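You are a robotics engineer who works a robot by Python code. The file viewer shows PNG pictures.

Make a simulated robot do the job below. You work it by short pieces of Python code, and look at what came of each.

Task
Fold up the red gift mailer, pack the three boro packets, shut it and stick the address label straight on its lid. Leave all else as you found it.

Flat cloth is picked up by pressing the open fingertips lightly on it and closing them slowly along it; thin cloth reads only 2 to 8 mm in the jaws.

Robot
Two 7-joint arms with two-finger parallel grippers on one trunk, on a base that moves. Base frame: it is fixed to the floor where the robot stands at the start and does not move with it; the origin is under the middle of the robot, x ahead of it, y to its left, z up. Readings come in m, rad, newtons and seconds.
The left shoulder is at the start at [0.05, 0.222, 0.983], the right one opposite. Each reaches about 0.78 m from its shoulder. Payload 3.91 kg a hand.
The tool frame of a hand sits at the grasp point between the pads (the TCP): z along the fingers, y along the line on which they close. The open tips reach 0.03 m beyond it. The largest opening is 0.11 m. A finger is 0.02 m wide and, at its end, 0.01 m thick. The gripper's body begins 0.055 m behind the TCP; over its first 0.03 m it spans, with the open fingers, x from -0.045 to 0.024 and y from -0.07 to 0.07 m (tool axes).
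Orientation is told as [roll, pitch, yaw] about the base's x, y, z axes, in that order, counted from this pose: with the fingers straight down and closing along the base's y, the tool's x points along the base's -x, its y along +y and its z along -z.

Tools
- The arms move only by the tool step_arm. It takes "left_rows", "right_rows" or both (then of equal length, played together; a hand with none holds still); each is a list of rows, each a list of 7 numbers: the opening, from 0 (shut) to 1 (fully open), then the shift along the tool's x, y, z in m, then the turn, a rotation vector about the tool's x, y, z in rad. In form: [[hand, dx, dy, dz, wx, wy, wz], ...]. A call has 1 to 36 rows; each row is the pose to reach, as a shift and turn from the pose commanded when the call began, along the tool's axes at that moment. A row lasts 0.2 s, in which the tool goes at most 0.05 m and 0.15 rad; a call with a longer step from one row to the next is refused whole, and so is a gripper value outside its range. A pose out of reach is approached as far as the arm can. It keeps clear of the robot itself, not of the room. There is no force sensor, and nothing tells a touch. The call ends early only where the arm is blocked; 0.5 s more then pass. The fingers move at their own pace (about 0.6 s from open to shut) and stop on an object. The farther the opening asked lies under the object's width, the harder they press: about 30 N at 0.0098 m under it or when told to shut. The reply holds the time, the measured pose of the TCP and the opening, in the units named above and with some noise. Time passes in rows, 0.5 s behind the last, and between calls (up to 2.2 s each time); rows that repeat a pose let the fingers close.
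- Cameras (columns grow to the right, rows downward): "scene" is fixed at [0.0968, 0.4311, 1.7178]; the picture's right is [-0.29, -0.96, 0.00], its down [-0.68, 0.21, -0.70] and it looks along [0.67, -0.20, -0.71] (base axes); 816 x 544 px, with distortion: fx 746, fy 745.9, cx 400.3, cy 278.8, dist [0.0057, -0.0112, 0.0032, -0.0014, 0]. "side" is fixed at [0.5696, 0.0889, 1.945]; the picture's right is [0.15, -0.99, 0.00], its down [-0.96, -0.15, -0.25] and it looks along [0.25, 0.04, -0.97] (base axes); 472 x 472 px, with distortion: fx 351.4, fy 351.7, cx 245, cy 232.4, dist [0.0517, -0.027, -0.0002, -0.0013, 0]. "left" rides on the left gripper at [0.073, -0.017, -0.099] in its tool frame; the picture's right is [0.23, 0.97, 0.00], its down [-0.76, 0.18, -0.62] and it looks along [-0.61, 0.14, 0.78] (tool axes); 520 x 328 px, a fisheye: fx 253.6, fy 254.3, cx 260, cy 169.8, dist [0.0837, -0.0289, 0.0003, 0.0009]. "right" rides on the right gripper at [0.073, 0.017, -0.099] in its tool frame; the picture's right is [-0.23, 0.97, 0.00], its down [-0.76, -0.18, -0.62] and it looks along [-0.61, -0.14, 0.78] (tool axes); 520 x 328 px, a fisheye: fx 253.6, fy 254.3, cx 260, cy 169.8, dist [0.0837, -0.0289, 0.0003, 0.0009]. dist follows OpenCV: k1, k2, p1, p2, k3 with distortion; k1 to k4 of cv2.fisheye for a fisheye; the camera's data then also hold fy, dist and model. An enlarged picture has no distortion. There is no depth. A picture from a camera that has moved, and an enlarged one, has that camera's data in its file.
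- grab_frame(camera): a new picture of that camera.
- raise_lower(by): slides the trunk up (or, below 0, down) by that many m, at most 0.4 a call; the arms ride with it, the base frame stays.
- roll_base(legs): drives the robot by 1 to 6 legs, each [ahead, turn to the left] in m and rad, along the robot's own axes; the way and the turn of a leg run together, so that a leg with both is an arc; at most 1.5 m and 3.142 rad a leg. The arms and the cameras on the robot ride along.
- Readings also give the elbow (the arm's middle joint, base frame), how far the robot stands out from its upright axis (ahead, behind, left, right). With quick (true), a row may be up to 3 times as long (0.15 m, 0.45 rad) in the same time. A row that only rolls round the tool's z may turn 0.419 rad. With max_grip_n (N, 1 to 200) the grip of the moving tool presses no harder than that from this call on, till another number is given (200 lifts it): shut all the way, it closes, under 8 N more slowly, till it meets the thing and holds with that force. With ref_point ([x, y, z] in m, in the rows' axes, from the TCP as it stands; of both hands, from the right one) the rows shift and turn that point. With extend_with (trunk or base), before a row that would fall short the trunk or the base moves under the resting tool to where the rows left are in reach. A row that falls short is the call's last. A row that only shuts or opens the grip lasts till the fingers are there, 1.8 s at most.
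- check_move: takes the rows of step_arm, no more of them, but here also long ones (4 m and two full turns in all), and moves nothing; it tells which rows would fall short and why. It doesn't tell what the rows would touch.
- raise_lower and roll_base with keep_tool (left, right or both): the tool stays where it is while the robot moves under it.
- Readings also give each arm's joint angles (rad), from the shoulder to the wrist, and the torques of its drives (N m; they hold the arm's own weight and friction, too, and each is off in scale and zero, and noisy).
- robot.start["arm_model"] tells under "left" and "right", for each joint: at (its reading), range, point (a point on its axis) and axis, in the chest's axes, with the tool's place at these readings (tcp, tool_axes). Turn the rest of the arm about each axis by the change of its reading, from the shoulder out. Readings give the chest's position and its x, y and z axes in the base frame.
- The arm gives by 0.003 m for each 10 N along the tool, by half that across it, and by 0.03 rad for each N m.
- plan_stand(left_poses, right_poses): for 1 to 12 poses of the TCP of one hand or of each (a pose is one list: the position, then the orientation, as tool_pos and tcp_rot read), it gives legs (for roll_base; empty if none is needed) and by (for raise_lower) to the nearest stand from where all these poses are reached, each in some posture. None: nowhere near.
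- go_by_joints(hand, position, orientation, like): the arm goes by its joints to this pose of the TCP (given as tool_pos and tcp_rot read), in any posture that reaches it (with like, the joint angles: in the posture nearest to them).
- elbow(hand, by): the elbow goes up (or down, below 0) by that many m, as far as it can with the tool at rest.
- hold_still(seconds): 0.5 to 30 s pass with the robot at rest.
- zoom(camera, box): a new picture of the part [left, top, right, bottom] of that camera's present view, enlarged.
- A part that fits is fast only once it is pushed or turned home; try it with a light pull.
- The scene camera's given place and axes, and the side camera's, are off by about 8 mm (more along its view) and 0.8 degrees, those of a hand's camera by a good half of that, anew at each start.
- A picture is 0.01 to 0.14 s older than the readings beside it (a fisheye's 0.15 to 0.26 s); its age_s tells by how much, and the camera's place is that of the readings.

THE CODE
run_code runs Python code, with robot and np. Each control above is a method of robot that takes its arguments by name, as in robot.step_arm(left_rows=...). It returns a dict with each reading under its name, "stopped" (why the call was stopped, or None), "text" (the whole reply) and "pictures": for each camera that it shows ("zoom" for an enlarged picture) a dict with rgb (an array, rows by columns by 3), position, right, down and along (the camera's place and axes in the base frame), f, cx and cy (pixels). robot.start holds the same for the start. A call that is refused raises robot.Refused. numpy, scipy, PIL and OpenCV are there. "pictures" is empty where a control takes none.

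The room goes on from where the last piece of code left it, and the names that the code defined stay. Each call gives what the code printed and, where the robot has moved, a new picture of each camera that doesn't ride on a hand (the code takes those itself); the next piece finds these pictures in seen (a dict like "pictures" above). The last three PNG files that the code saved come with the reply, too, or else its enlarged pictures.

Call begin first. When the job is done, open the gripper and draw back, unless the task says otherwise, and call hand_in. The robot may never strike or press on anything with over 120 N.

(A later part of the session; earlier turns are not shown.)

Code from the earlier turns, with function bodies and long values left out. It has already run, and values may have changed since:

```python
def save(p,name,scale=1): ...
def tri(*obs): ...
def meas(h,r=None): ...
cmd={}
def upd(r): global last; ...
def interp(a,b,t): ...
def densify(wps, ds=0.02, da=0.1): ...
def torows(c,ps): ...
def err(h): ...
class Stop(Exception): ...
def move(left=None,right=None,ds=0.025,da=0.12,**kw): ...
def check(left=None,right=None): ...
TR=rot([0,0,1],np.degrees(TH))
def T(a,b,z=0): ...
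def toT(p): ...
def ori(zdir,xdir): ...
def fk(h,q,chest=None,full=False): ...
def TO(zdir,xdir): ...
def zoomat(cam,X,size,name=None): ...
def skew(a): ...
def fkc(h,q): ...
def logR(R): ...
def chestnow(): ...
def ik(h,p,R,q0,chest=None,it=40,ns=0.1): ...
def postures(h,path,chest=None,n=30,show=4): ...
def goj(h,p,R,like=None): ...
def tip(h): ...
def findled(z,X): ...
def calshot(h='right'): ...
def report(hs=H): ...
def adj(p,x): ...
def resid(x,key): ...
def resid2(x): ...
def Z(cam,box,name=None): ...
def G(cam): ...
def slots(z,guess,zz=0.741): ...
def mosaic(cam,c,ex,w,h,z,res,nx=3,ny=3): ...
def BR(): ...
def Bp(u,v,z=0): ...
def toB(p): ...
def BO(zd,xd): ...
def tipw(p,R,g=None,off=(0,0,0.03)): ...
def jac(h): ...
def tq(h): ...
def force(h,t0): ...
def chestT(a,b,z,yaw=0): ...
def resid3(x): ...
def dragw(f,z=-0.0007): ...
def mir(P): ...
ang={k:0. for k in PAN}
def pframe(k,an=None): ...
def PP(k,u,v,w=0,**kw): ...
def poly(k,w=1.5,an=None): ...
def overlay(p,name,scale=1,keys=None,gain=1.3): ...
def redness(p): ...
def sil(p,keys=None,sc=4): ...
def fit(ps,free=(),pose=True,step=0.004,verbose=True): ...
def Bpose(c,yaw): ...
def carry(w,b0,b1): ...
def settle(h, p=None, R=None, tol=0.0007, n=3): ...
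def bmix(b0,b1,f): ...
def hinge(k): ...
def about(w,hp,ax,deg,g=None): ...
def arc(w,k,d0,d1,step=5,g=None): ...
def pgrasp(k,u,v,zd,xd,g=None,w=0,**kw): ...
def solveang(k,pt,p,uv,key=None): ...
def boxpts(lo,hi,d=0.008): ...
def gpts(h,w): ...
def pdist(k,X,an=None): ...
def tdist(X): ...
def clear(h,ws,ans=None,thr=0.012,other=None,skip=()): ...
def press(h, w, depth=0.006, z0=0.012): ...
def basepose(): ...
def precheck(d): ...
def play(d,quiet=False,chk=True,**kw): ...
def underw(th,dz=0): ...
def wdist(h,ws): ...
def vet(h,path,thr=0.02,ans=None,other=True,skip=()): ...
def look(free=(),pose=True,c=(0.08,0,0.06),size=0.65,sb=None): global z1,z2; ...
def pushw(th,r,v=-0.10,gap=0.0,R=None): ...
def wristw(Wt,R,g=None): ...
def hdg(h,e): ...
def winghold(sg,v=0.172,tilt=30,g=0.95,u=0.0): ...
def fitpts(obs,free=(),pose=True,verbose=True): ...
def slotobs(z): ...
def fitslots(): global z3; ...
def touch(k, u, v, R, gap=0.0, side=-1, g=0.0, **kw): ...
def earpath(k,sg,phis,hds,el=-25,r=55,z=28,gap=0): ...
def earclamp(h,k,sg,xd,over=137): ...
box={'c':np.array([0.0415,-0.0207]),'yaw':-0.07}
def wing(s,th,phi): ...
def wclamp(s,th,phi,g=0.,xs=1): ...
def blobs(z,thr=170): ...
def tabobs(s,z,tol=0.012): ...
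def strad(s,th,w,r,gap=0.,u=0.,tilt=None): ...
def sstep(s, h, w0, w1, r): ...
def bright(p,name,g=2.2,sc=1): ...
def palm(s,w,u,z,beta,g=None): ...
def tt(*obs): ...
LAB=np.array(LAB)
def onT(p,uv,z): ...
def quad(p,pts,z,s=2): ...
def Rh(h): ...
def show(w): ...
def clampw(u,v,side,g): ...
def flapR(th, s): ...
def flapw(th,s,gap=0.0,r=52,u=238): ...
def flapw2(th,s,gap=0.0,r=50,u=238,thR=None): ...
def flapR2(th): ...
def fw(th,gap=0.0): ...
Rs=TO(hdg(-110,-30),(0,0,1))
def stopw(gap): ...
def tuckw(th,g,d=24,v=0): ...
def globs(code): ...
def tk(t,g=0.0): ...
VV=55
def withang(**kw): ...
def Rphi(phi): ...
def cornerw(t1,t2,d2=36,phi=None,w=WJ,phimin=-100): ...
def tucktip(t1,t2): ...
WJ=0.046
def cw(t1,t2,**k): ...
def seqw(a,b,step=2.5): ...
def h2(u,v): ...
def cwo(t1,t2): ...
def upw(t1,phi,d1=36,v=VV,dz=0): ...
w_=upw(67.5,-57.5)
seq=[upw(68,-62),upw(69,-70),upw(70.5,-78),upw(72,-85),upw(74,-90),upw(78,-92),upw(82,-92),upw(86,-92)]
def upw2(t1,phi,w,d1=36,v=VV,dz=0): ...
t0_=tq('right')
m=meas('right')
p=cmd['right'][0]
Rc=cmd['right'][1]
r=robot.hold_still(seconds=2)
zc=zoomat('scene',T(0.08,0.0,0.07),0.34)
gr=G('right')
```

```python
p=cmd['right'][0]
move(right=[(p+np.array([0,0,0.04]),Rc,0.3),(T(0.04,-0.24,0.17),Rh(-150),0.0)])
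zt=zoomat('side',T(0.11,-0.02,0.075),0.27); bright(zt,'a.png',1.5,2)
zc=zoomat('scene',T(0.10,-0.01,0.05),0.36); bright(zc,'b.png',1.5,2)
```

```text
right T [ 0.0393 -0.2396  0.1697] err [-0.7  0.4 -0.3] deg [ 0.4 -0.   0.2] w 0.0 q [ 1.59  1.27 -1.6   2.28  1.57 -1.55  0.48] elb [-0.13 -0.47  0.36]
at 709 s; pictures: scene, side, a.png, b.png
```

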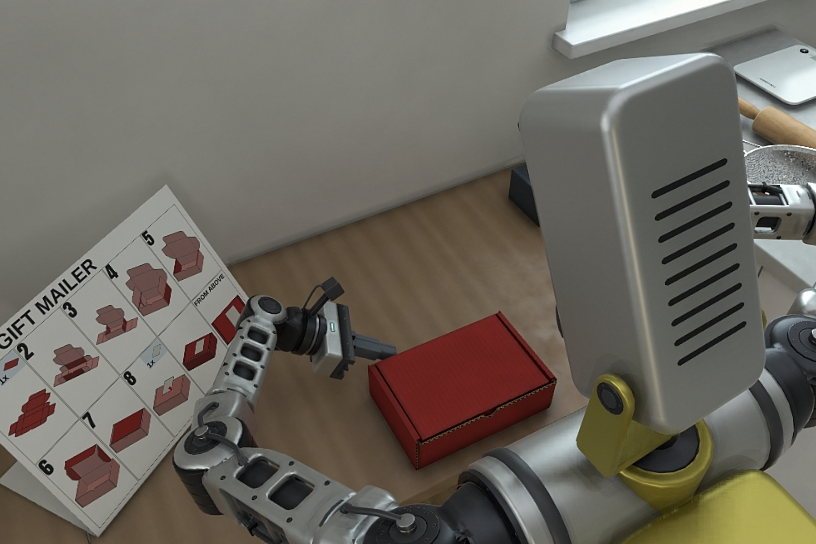

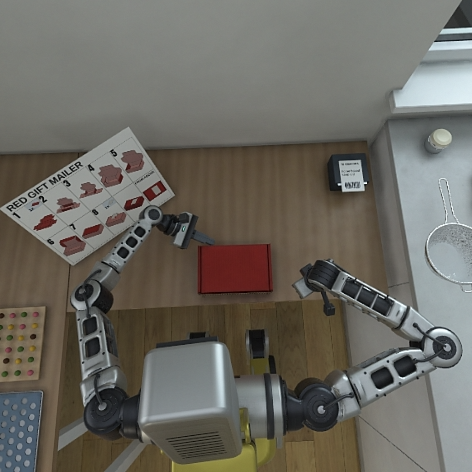

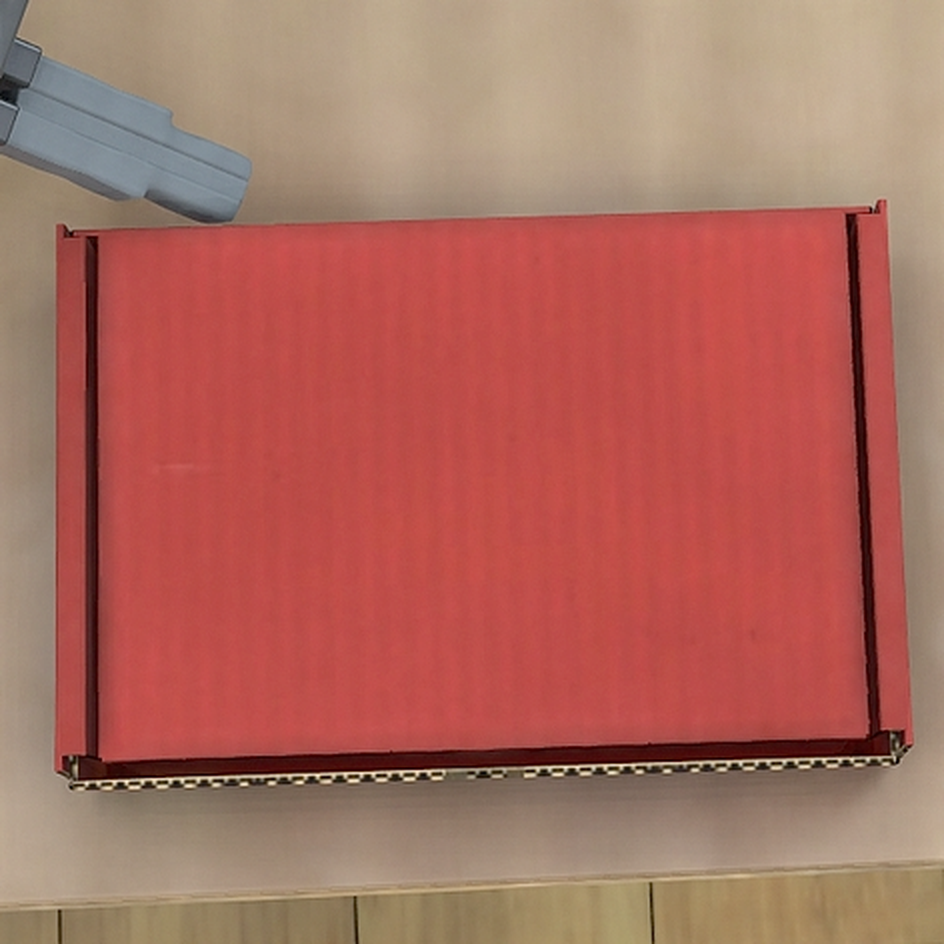

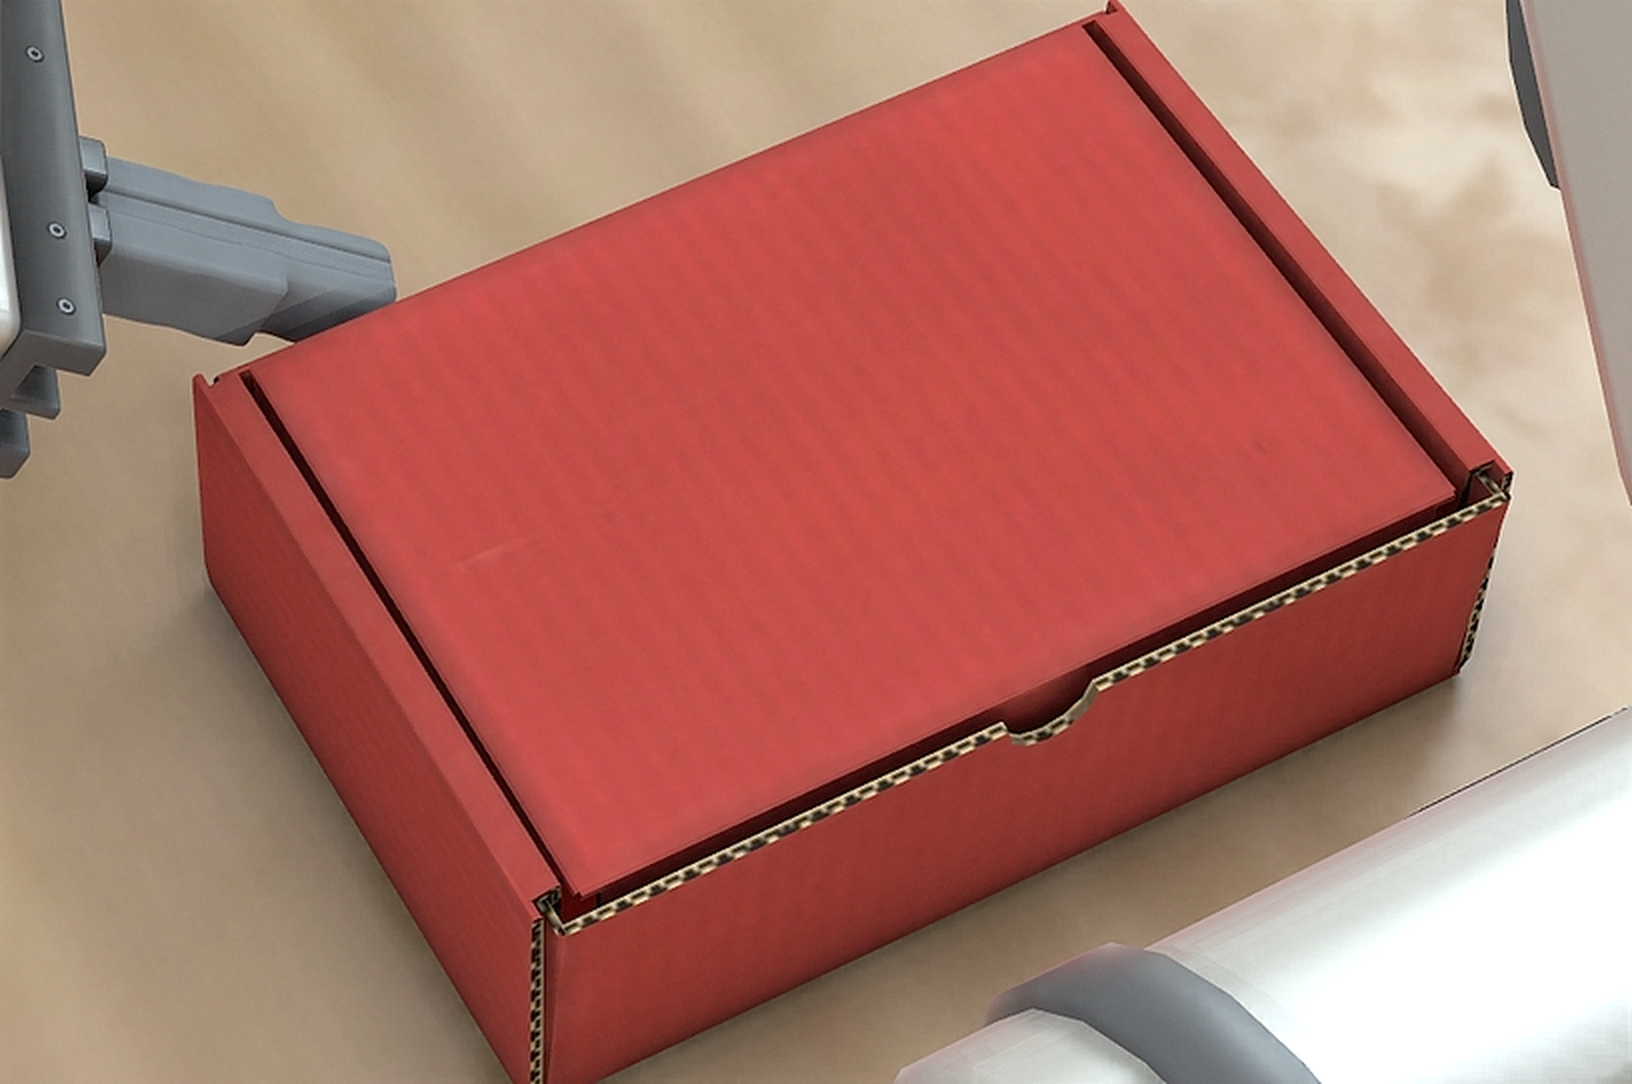

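```python
obs=[('front',(-149.3,115.2,0),zc,h2(561,931)),('front',(-149.3,-115.2,0),zc,h2(1504,496)),('front',(-149.3,115.2,0),zt,h2(72,786)),('front',(-149.3,-115.2,0),zt,h2(897,760)),
('front',(-76.5,-115.2,-1.4),zc,h2(1459,674)),
('lid',(298,107.2,-1.4),zc,h2(576,893)),('lid',(298,-107.2,-1.4),zc,h2(1453,493)),('lid',(149.3,107.2,-1.4),zc,h2(250,369)),('lid',(149.3,-107.2,-1.4),zc,h2(1082,23)),
('lid',(149.3,107.2,-1.4),zt,h2(97,235)),('lid',(149.3,-107.2,-1.4),zt,h2(846,213)),('lid',(298,107.2,-1.4),zt,h2(98,758)),('lid',(298,-107.2,-1.4),zt,h2(871,736))]
ang['front']=85; ang['lid']=89; ang['tuck']=89
fitpts(obs,free=('front','back','lid'),pose=True)
for a,b in [((98,758),(576,893)),((871,736),(1453,493)),((97,235),(250,369)),((846,213),(1082,23)),((72,786),(561,931)),((897,760),(1504,496))]:
    X,e=tri((zt,h2(*a)),(zc,h2(*b))); print(toT(X)*1000,toB(X)*1000,e)
Rf=BO(hdg(8,-55),(0,-1,0))
def frw(fa,gap=0.0): return touch('front',-138,60,Rf,gap,-1,0.0,front=fa)
pF=[(T(0.0,-0.05,0.17),Rf,0.0),(frw(85,0.02)[0]+np.array([0,0,0.03]),Rf,0.0),frw(85,0.015),frw(85,0.003)]
print(vet('right',pF,0.02))
```

```text
box [ 0.1081 -0.0217] -0.79 {'front': 85.7, 'back': 92.0, 'lid': 89.3} res mm [ 0.2  0.5  0.9  0.1 -0.  -0.6  0.1 -0.4 -1.7  1.4  0.7  0.3  0.7 -0.3  0.4 -0.2 -0.2  0.6  0.8 -0.1 -0.7 -0.1  1.  -0.2 -1.1 -0.6]
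[34.7375 87.3452 73.6061] [-74.8534 108.0197  73.6061] [0.0001, 0.0001]
[  32.1057 -128.4677   70.7758] [ -74.502  -107.8089   70.7758] [0.0009, 0.0009]
[183.3191  85.1295  76.1067] [ 73.7447 107.8579  76.1067] [0.0001, 0.0001]
[ 180.5484 -130.3792   76.2151] [  73.9531 -107.6685   76.2151] [0.0003, 0.0003]
[27.3869 94.683  75.2929] [-82.3047 115.2552  75.2929] [0.0004, 0.0004]
[  24.611  -135.3251   74.2323] [ -81.9011 -114.7693   74.2323] [0.0005, 0.0005]
wrist dist 0.188..0.281 17 | right fing-/front 3mm@16; fing-/tuck 10mm@16; fing-/lid 10mm@16; fing+/front 12mm@16; fing+/tuck 18mm@16
   precheck (17 rows): right hand would fall short: row 4, 5, 6, 7, 8, 9, 10, 11, 12, 13 (row 4: joint 4 at its end (1 is at the shoulder); short by 0.007 m and 0.035 rad; another posture of the arm reaches the last pose; with extend_with the robot looks for a place from which the rows are in reach)
False
at 709 s; pictures: scene, side
```

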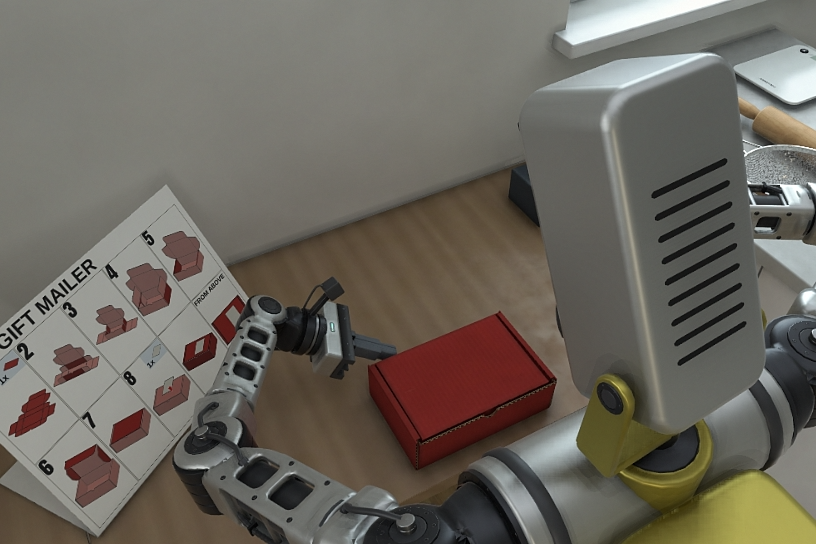

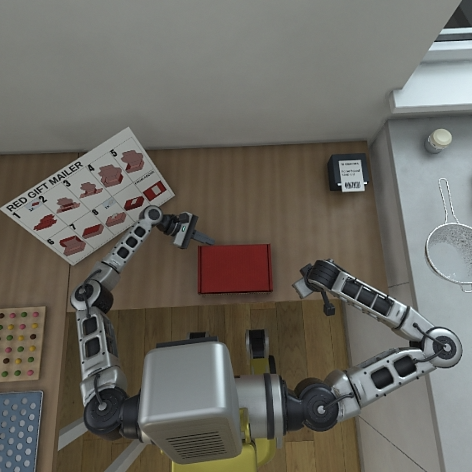

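```python
Rf=BO(hdg(0,-70),(0,-1,0))
def frw(fa,gap=0.0): return touch('front',-137,60,Rf,gap,-1,0.0,front=fa)
pF=[(T(0.07,-0.05,0.15),Rphi(-85),0.0),(frw(85.7,0.012)[0]+np.array([0,0,0.035]),Rf,0.0),frw(85.7,0.012),frw(85.7,0.003)]
ok=vet('right',pF,0.02)
if ok:
    move(right=pF[:3]); move(right=[pF[3]],ds=0.004)
    t0_=tq('right')
    move(right=[frw(90),frw(91,-0.003)],ds=0.002)
    print(force('right',t0_))
    za=zoomat('scene',T(0.10,-0.01,0.05),0.36); bright(za,'a.png',1.5,2)
    move(right=[frw(88,0.012)],ds=0.003)
    move(right=[(frw(88,0.012)[0]+np.array([0,0,0.04]),Rf,0.0),(T(0.07,-0.08,0.16),Rphi(-88),0.0),(T(0.06,-0.27,0.17),Rh(-150),0.0)])
    zt=zoomat('side',T(0.11,-0.02,0.075),0.27); bright(zt,'b.png',1.5,2)
    zc=zoomat('scene',T(0.10,-0.01,0.05),0.36); bright(zc,'c.png',1.5,2)
```

```text
wrist dist 0.281..0.327 16 | right fing-/front 2mm@15; fing-/tuck 9mm@15; fing-/lid 10mm@15; fing+/front 12mm@15; fing+/tuck 18mm@15
  reach ok
right T [-0.0049  0.0396  0.0882] err [-0.5 -0.3 -0.2] deg [0.  0.3 0.3] w 0.0 q [ 1.5   0.1  -1.9   2.18  1.03 -1.52  0.6 ] elb [ 0.06 -0.21  0.34]
right T [0.0036 0.0402 0.088 ] err [-1.   0.5 -1. ] deg [0.  0.3 0.3] w 0.0 q [ 1.51  0.12 -1.9   2.16  1.03 -1.51  0.56] elb [ 0.06 -0.21  0.34]
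right T [0.0146 0.0404 0.0896] err [-1.8  0.8 -0.7] deg [-0.1  0.4  0.2] w 0.0 q [ 1.52  0.13 -1.89  2.13  1.04 -1.49  0.52] elb [ 0.06 -0.21  0.34]
[-2.846   0.2966 -2.1622]
right T [-0.0027  0.0394  0.0883] err [-0.8 -0.4 -1.1] deg [0.1 0.3 0.2] w 0.0 q [ 1.5   0.11 -1.9   2.18  1.03 -1.53  0.58] elb [ 0.06 -0.21  0.34]
right T [ 0.0603 -0.2694  0.1684] err [ 0.3  0.6 -1.6] deg [0.3 0.  0.1] w 0.0 q [ 1.61  1.3  -1.63  2.17  1.57 -1.54  0.34] elb [-0.14 -0.48  0.37]
at 721 s; pictures: scene, side, a.png, b.png, c.png
```

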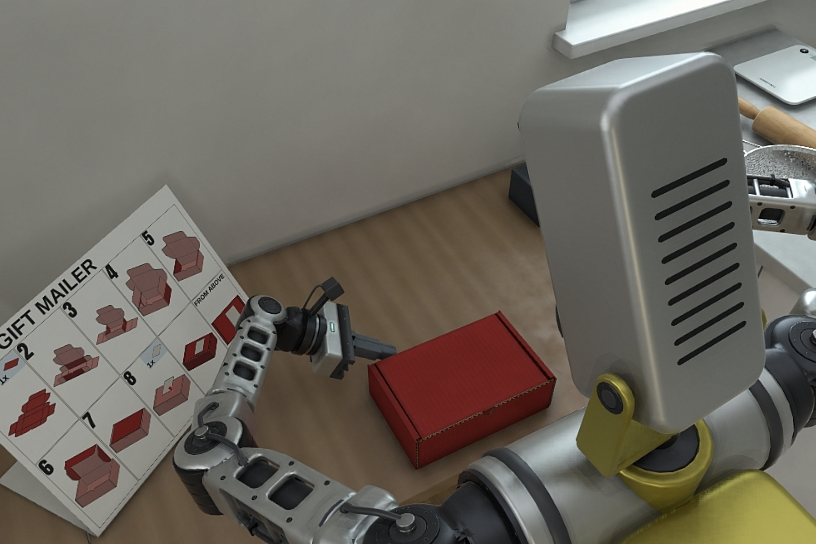

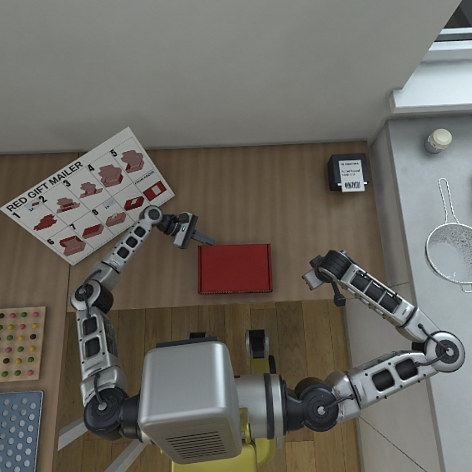

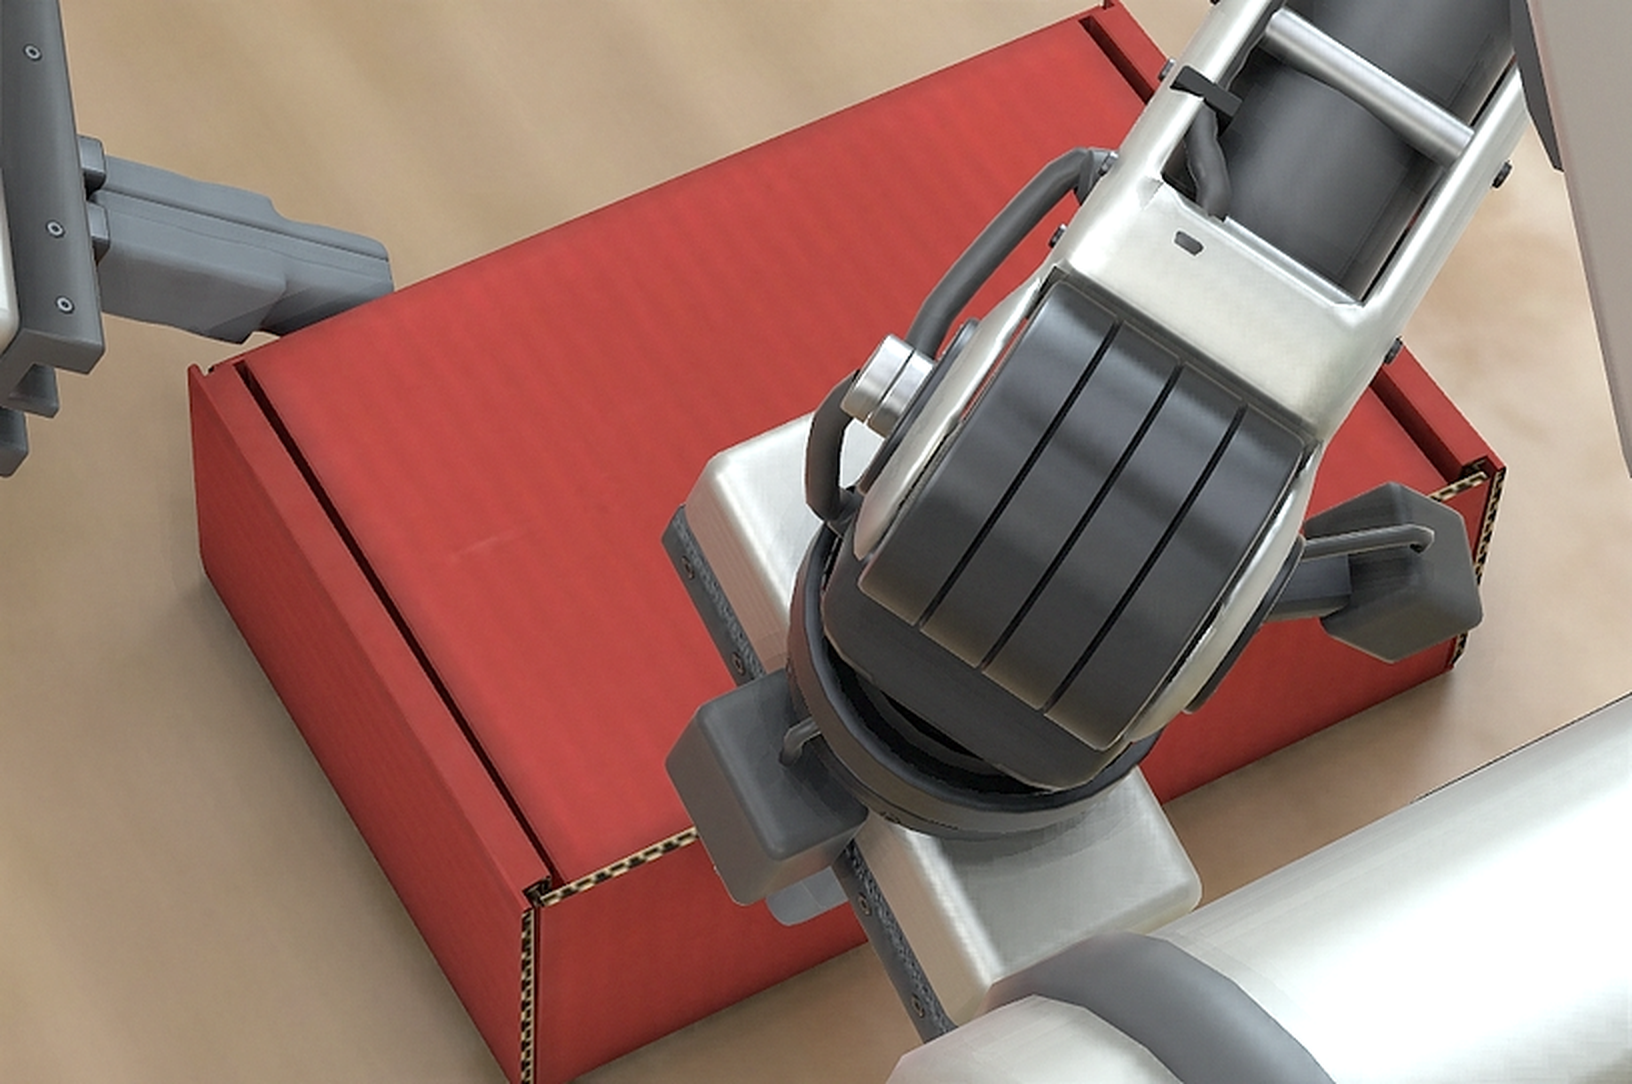

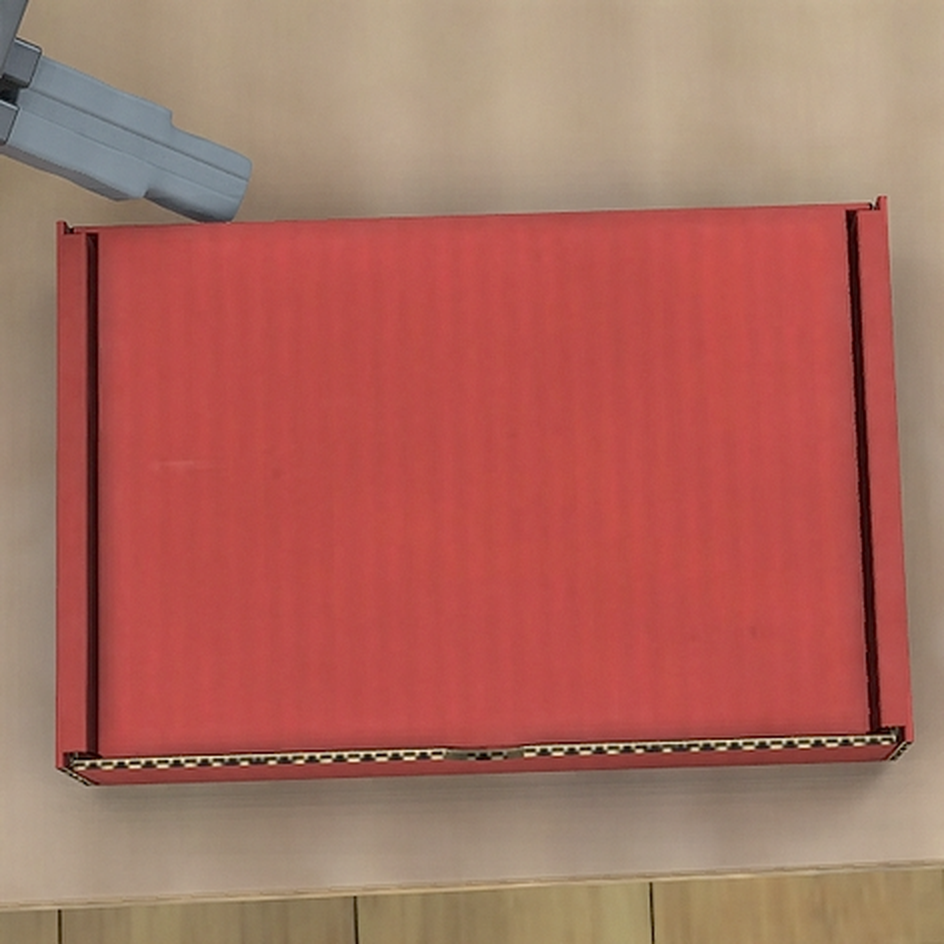

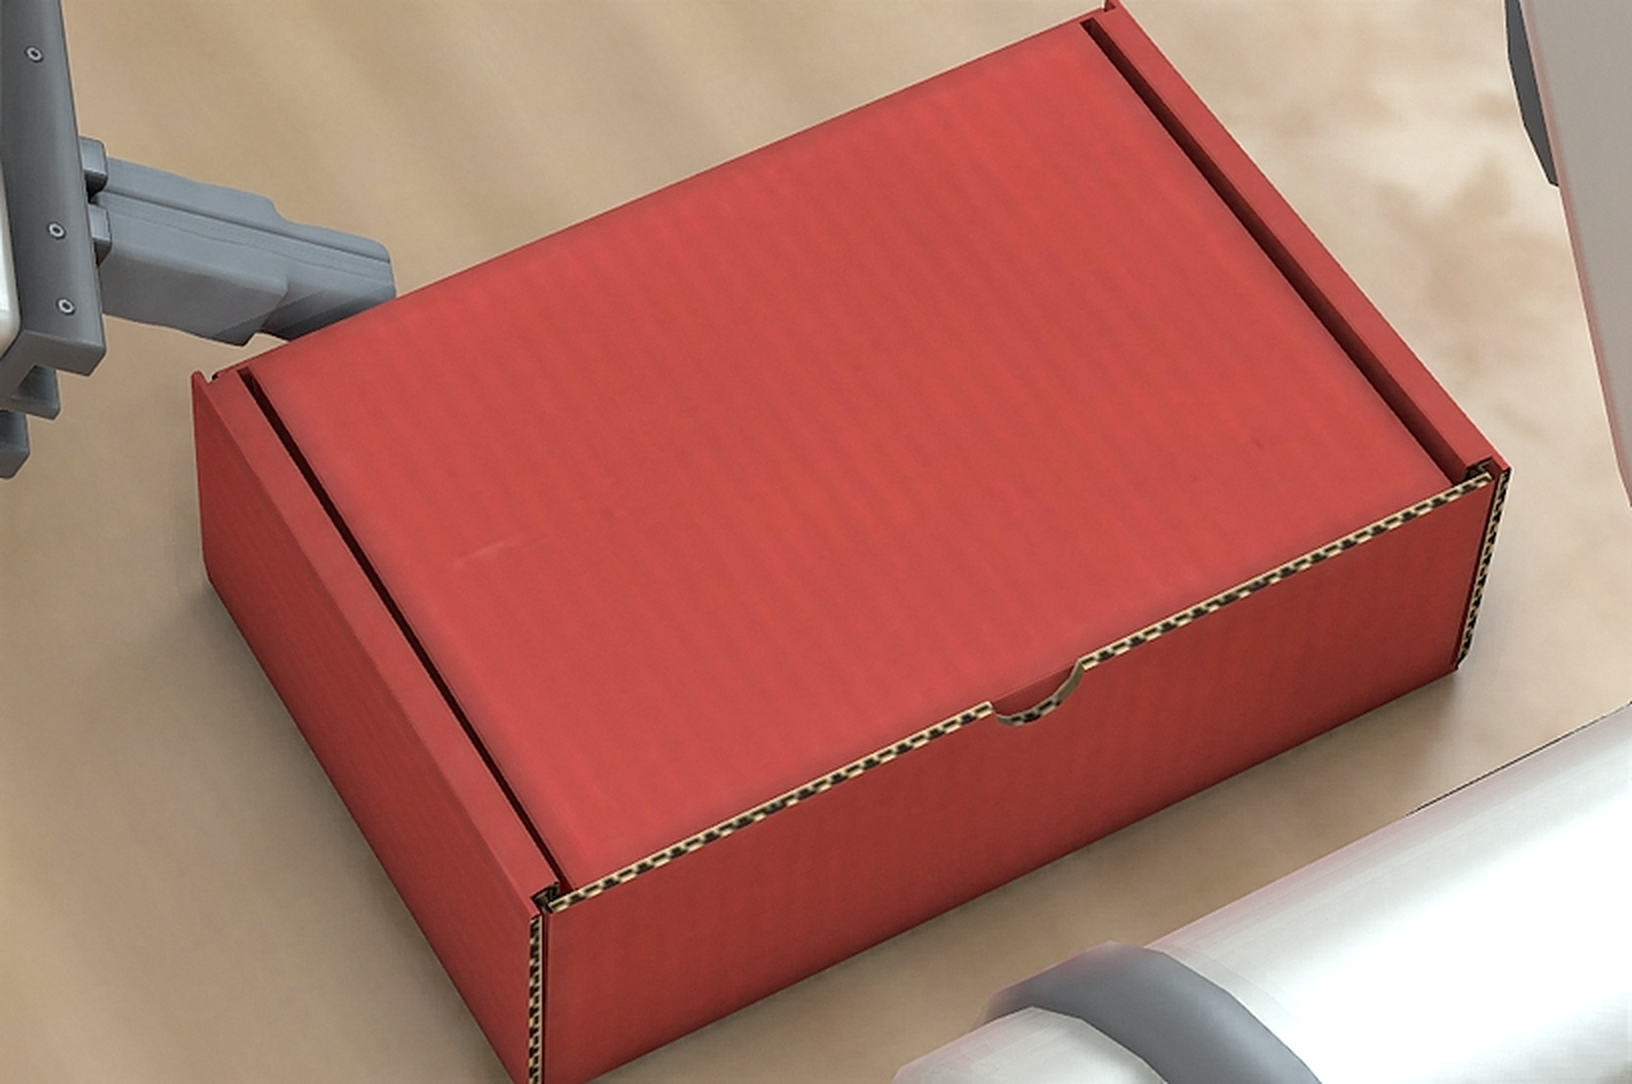

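```python
ang.update(front=90,back=92,lid=89.3,tuck=88.7); box['c']=np.array([0.1090,-0.0217])
w_=stopw(0.0)
pl=[(cmd['left'][0]+TR@np.array([0.015,0,0]),Rs,0.0),(T(0.225,0.13,0.13),Rs,0.0),(T(0.17,0.22,0.20),TO(hdg(-95,-60),(0,-1,0)),0.0),(T(0.10,0.26,0.22),Rh(-130),0.0),(T(0.06,0.27,0.22),Rh(180),0.0)]
move(left=pl)
LC=LAB.mean(0); print(LC, LAB)
def Rlab(pitch,yaw=0): return TO(hdg(yaw,-pitch),(-np.sin(np.radians(yaw)),np.cos(np.radians(yaw)),0))
def labw(a_tip,z,pitch,g,b=LC[1]): 
    R=Rlab(pitch); return (T(a_tip,b,z)-0.03*R[:,2],R,g)
pa=[(T(0.10,-0.36,0.2),Rh(150),0.0),(T(0.16,-0.42,0.2),Rh(90),0.2),labw(0.28,0.14,40,0.2),labw(0.32,0.085,12,0.2),labw(0.335,0.074,5,0.2)]
print(vet('right',pa+[labw(0.369,0.074,5,0.2)],0.03))
zt=zoomat('side',T(0.11,-0.02,0.075),0.27); bright(zt,'b.png',1.5,2)
```

```text
left T [0.0588 0.271  0.2215] err [-1.2  1.   1.5] deg [ 0.3  0.2 -0.3] w 0.0003 q [ 1.71  1.14 -1.54  2.19  1.71 -1.67  1.06] elb [-0.1   0.51  0.39]
[ 0.4101 -0.4364  0.074 ] [[ 0.4666 -0.3982  0.0747]
 [ 0.467  -0.4744  0.0741]
 [ 0.3537 -0.4749  0.073 ]
 [ 0.3531 -0.3982  0.0741]]
wrist dist 0.316..0.530 27 | right body/table 16mm@24
  reach ok
True
at 726 s; pictures: scene, side, b.png
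```

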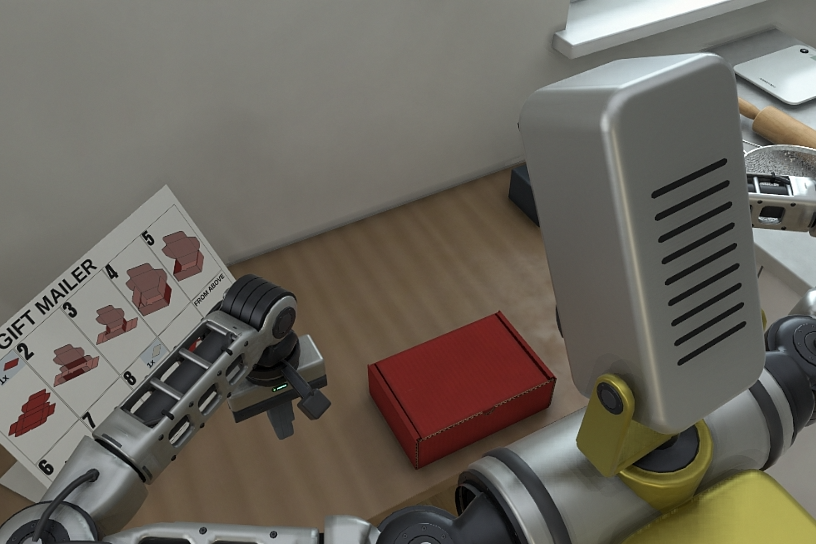

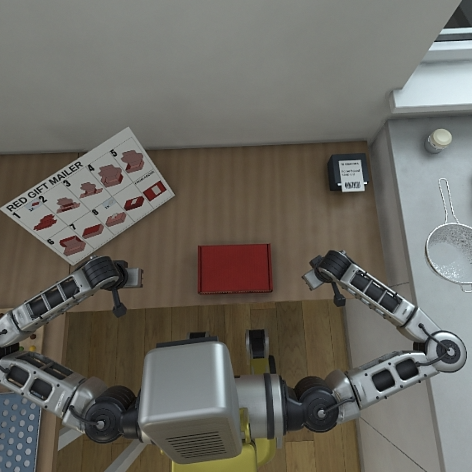

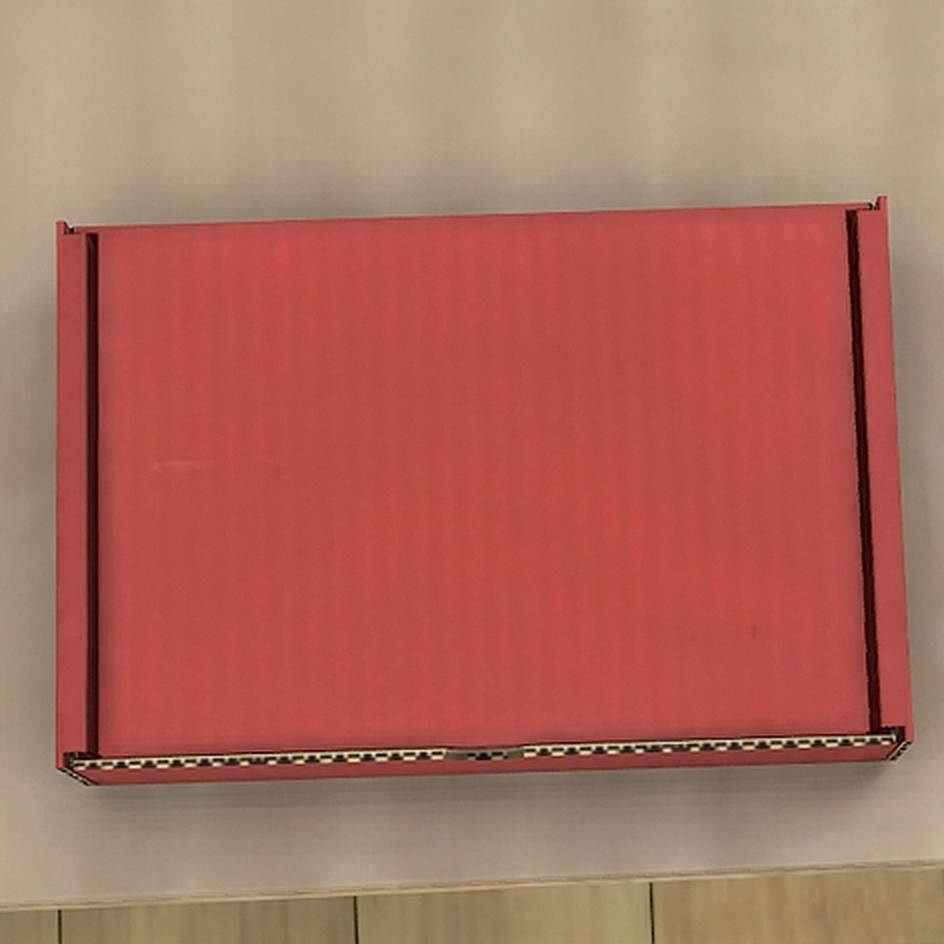

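```python
zq=Z('scene',[130,250,290,430]); bright(zq,'a.png',1.2,2)
zq2=Z('side',[105,165,180,240]); bright(zq2,'b.png',1.2,2)
```

```text
at 726 s; pictures: a.png, b.png
```

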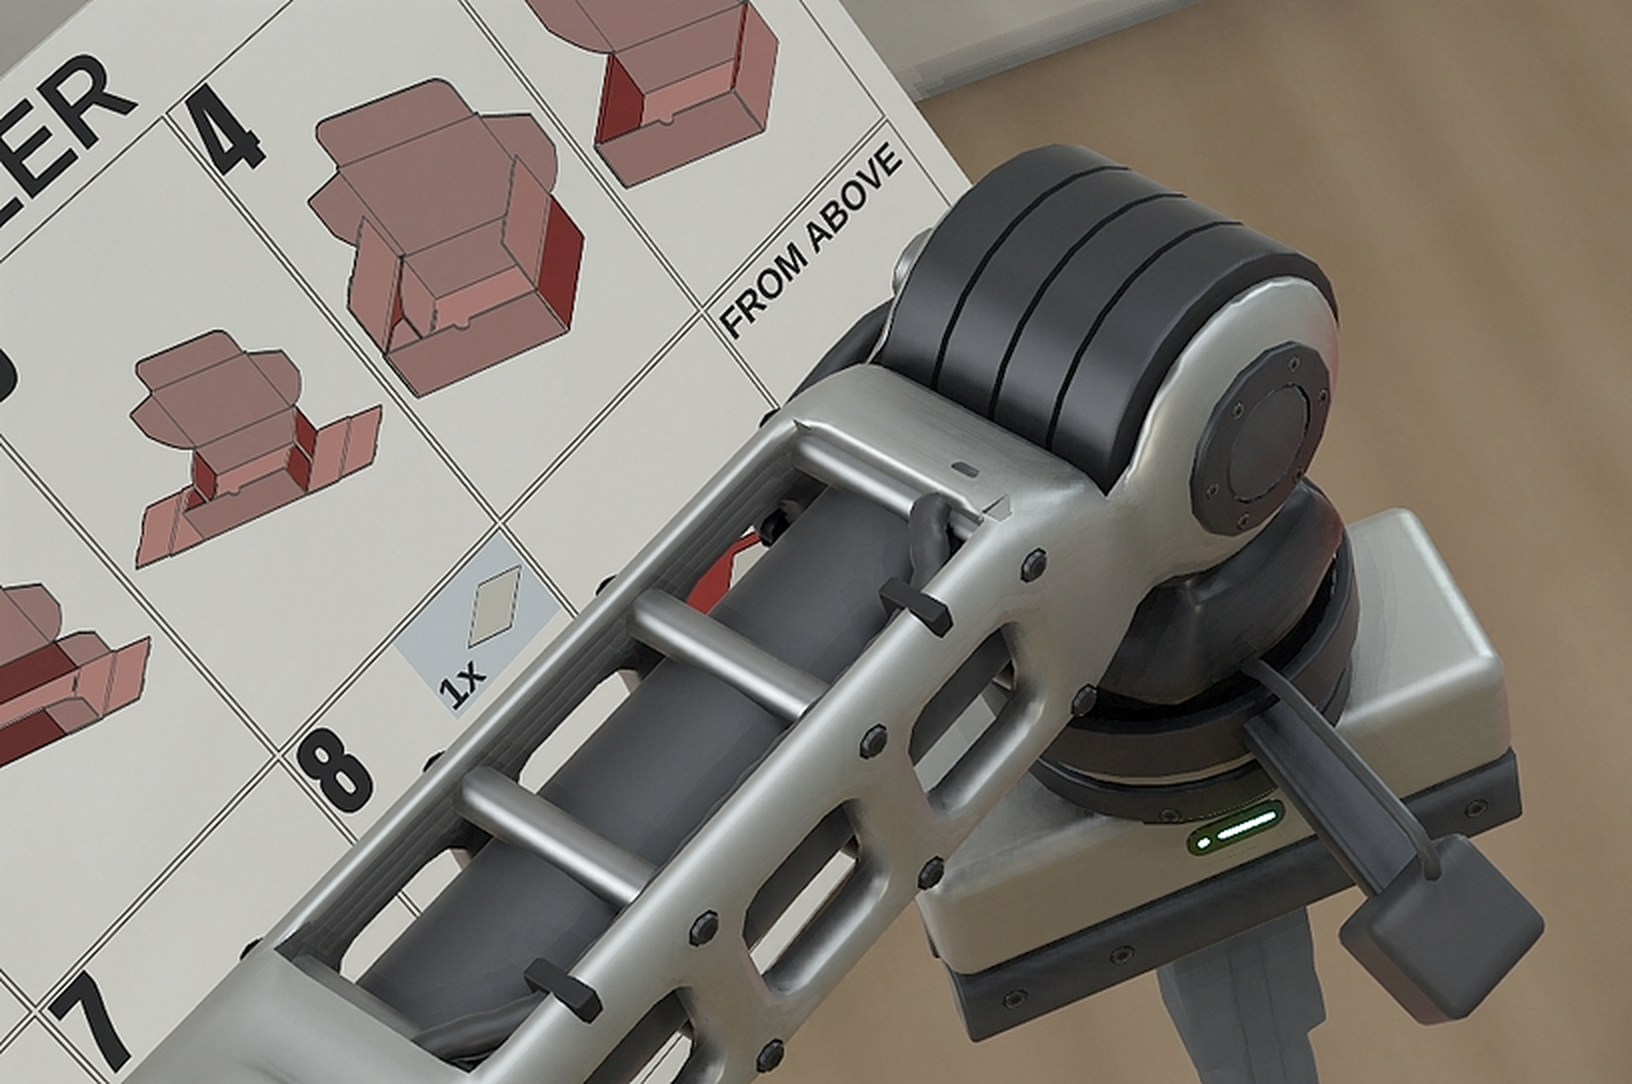

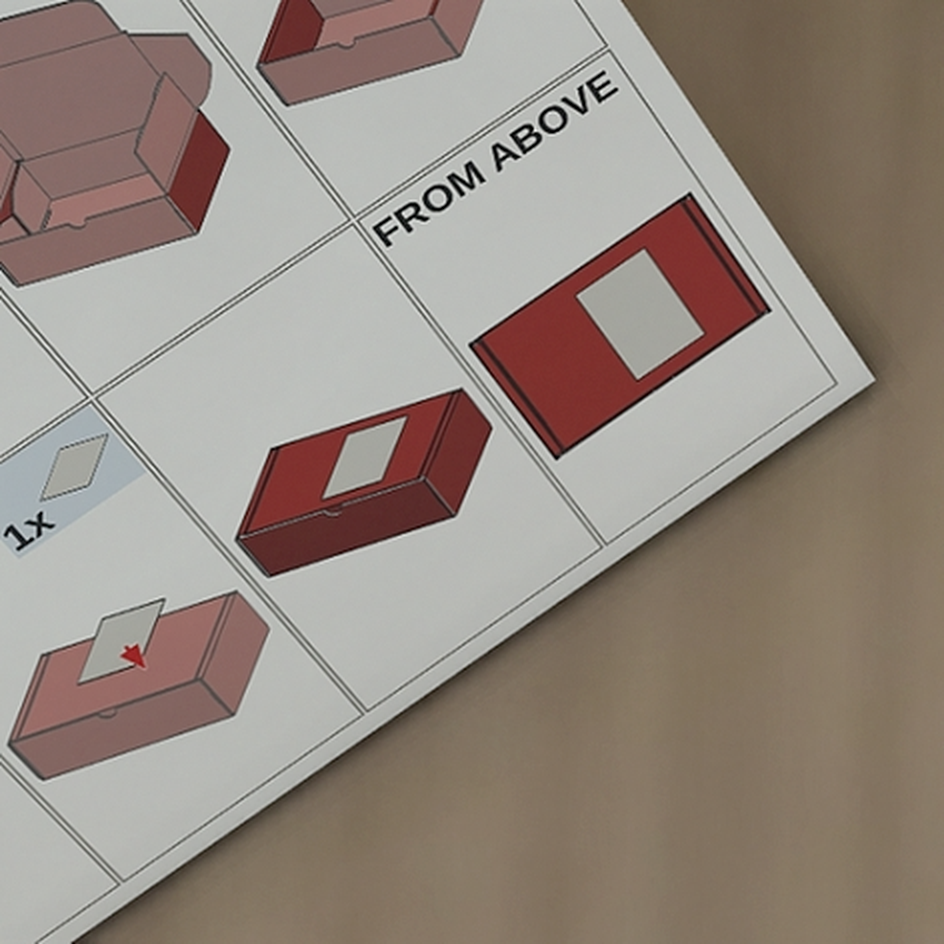

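```python
import cv2
zq3=Z('side',[138,176,170,208]); bright(zq3,'a.png',1.4,2)
Hh=cv2.getPerspectiveTransform(np.float32([(470,345),(690,194),(769,311),(557,459)]),np.float32([(78,119.7),(78,-119.7),(-78,-119.7),(-78,119.7)]))
Q=cv2.perspectiveTransform(np.float32([[(577,294),(645,248),(705,335),(638,382)]]),Hh)[0]; print(Q,Q.mean(0))
```

```text
[[ 58.2685  15.9507]
 [ 57.5806 -58.1964]
 [-58.8122 -57.7166]
 [-59.1079  17.9634]] [ -0.5177 -20.4997]
at 726 s; pictures: a.png
```

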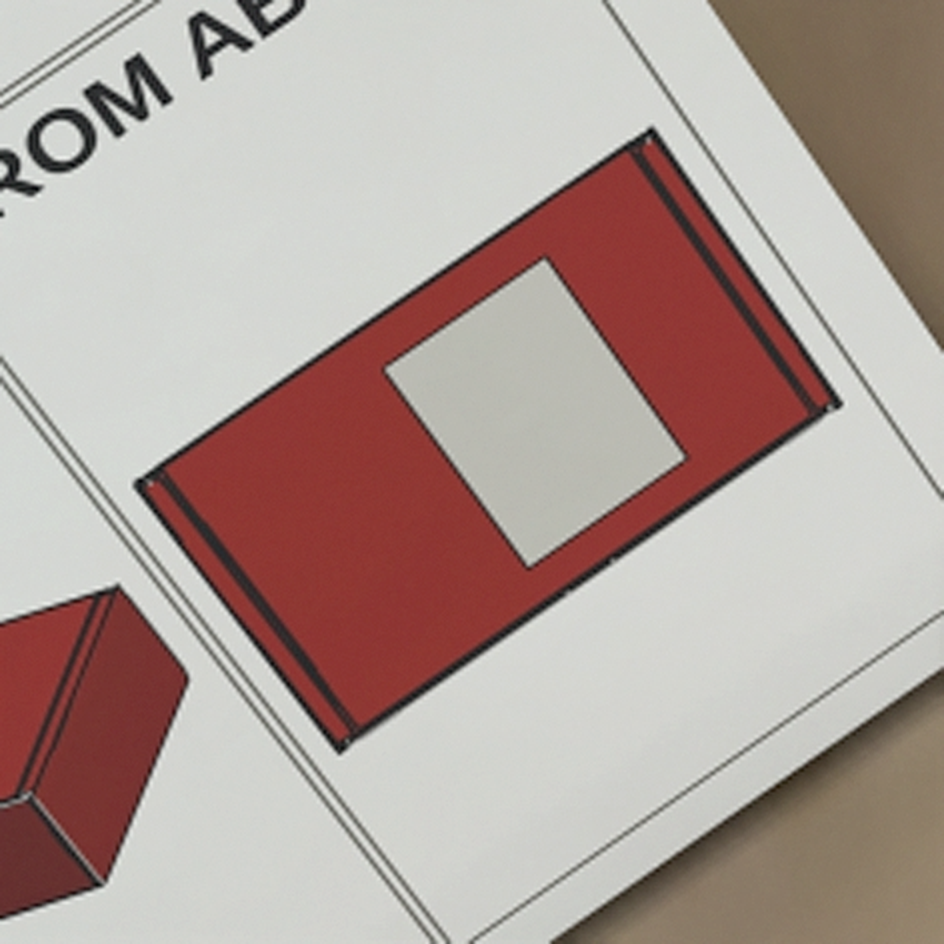

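```python
Hh=cv2.getPerspectiveTransform(np.float32([(136,484),(653,129),(841,405),(343,751)]),np.float32([(78.5,120.5),(78.5,-120.5),(-78.5,-120.5),(-78.5,120.5)]))
Q=cv2.perspectiveTransform(np.float32([[(383,369),(545,258),(686,459),(528,569)]]),Hh)[0]; print(Q,Q.mean(0))
move(right=pa[:3])
move(right=pa[3:],ds=0.015,da=0.09)
settle('right',pa[-1][0])
gr=G('right'); save(gr,'h.png',2)
zl=zoomat('side',T(0.38,-0.44,0.07),0.24); save(zl,'a.png',2)
```

```text
[[ 58.0617  18.39  ]
 [ 57.9057 -57.5372]
 [-57.2174 -57.3217]
 [-57.3727  18.9743]] [  0.3443 -19.3736]
right T [ 0.2551 -0.4342  0.1569] err [-1.9  2.2 -2.4] deg [0.2 0.3 0.2] w 0.0219 q [ 1.37  1.38 -1.6   1.62  1.14 -0.52  2.06] elb [-0.17 -0.49  0.35]
right T [ 0.3045 -0.4345  0.0737] err [-0.6  1.9 -2.9] deg [0.2 0.1 0.4] w 0.0219 q [ 0.25  0.71 -0.18  1.19 -0.4   0.14  2.7 ] elb [-0.16 -0.39  0.15]
at 735 s; pictures: scene, side, h.png, a.png
```

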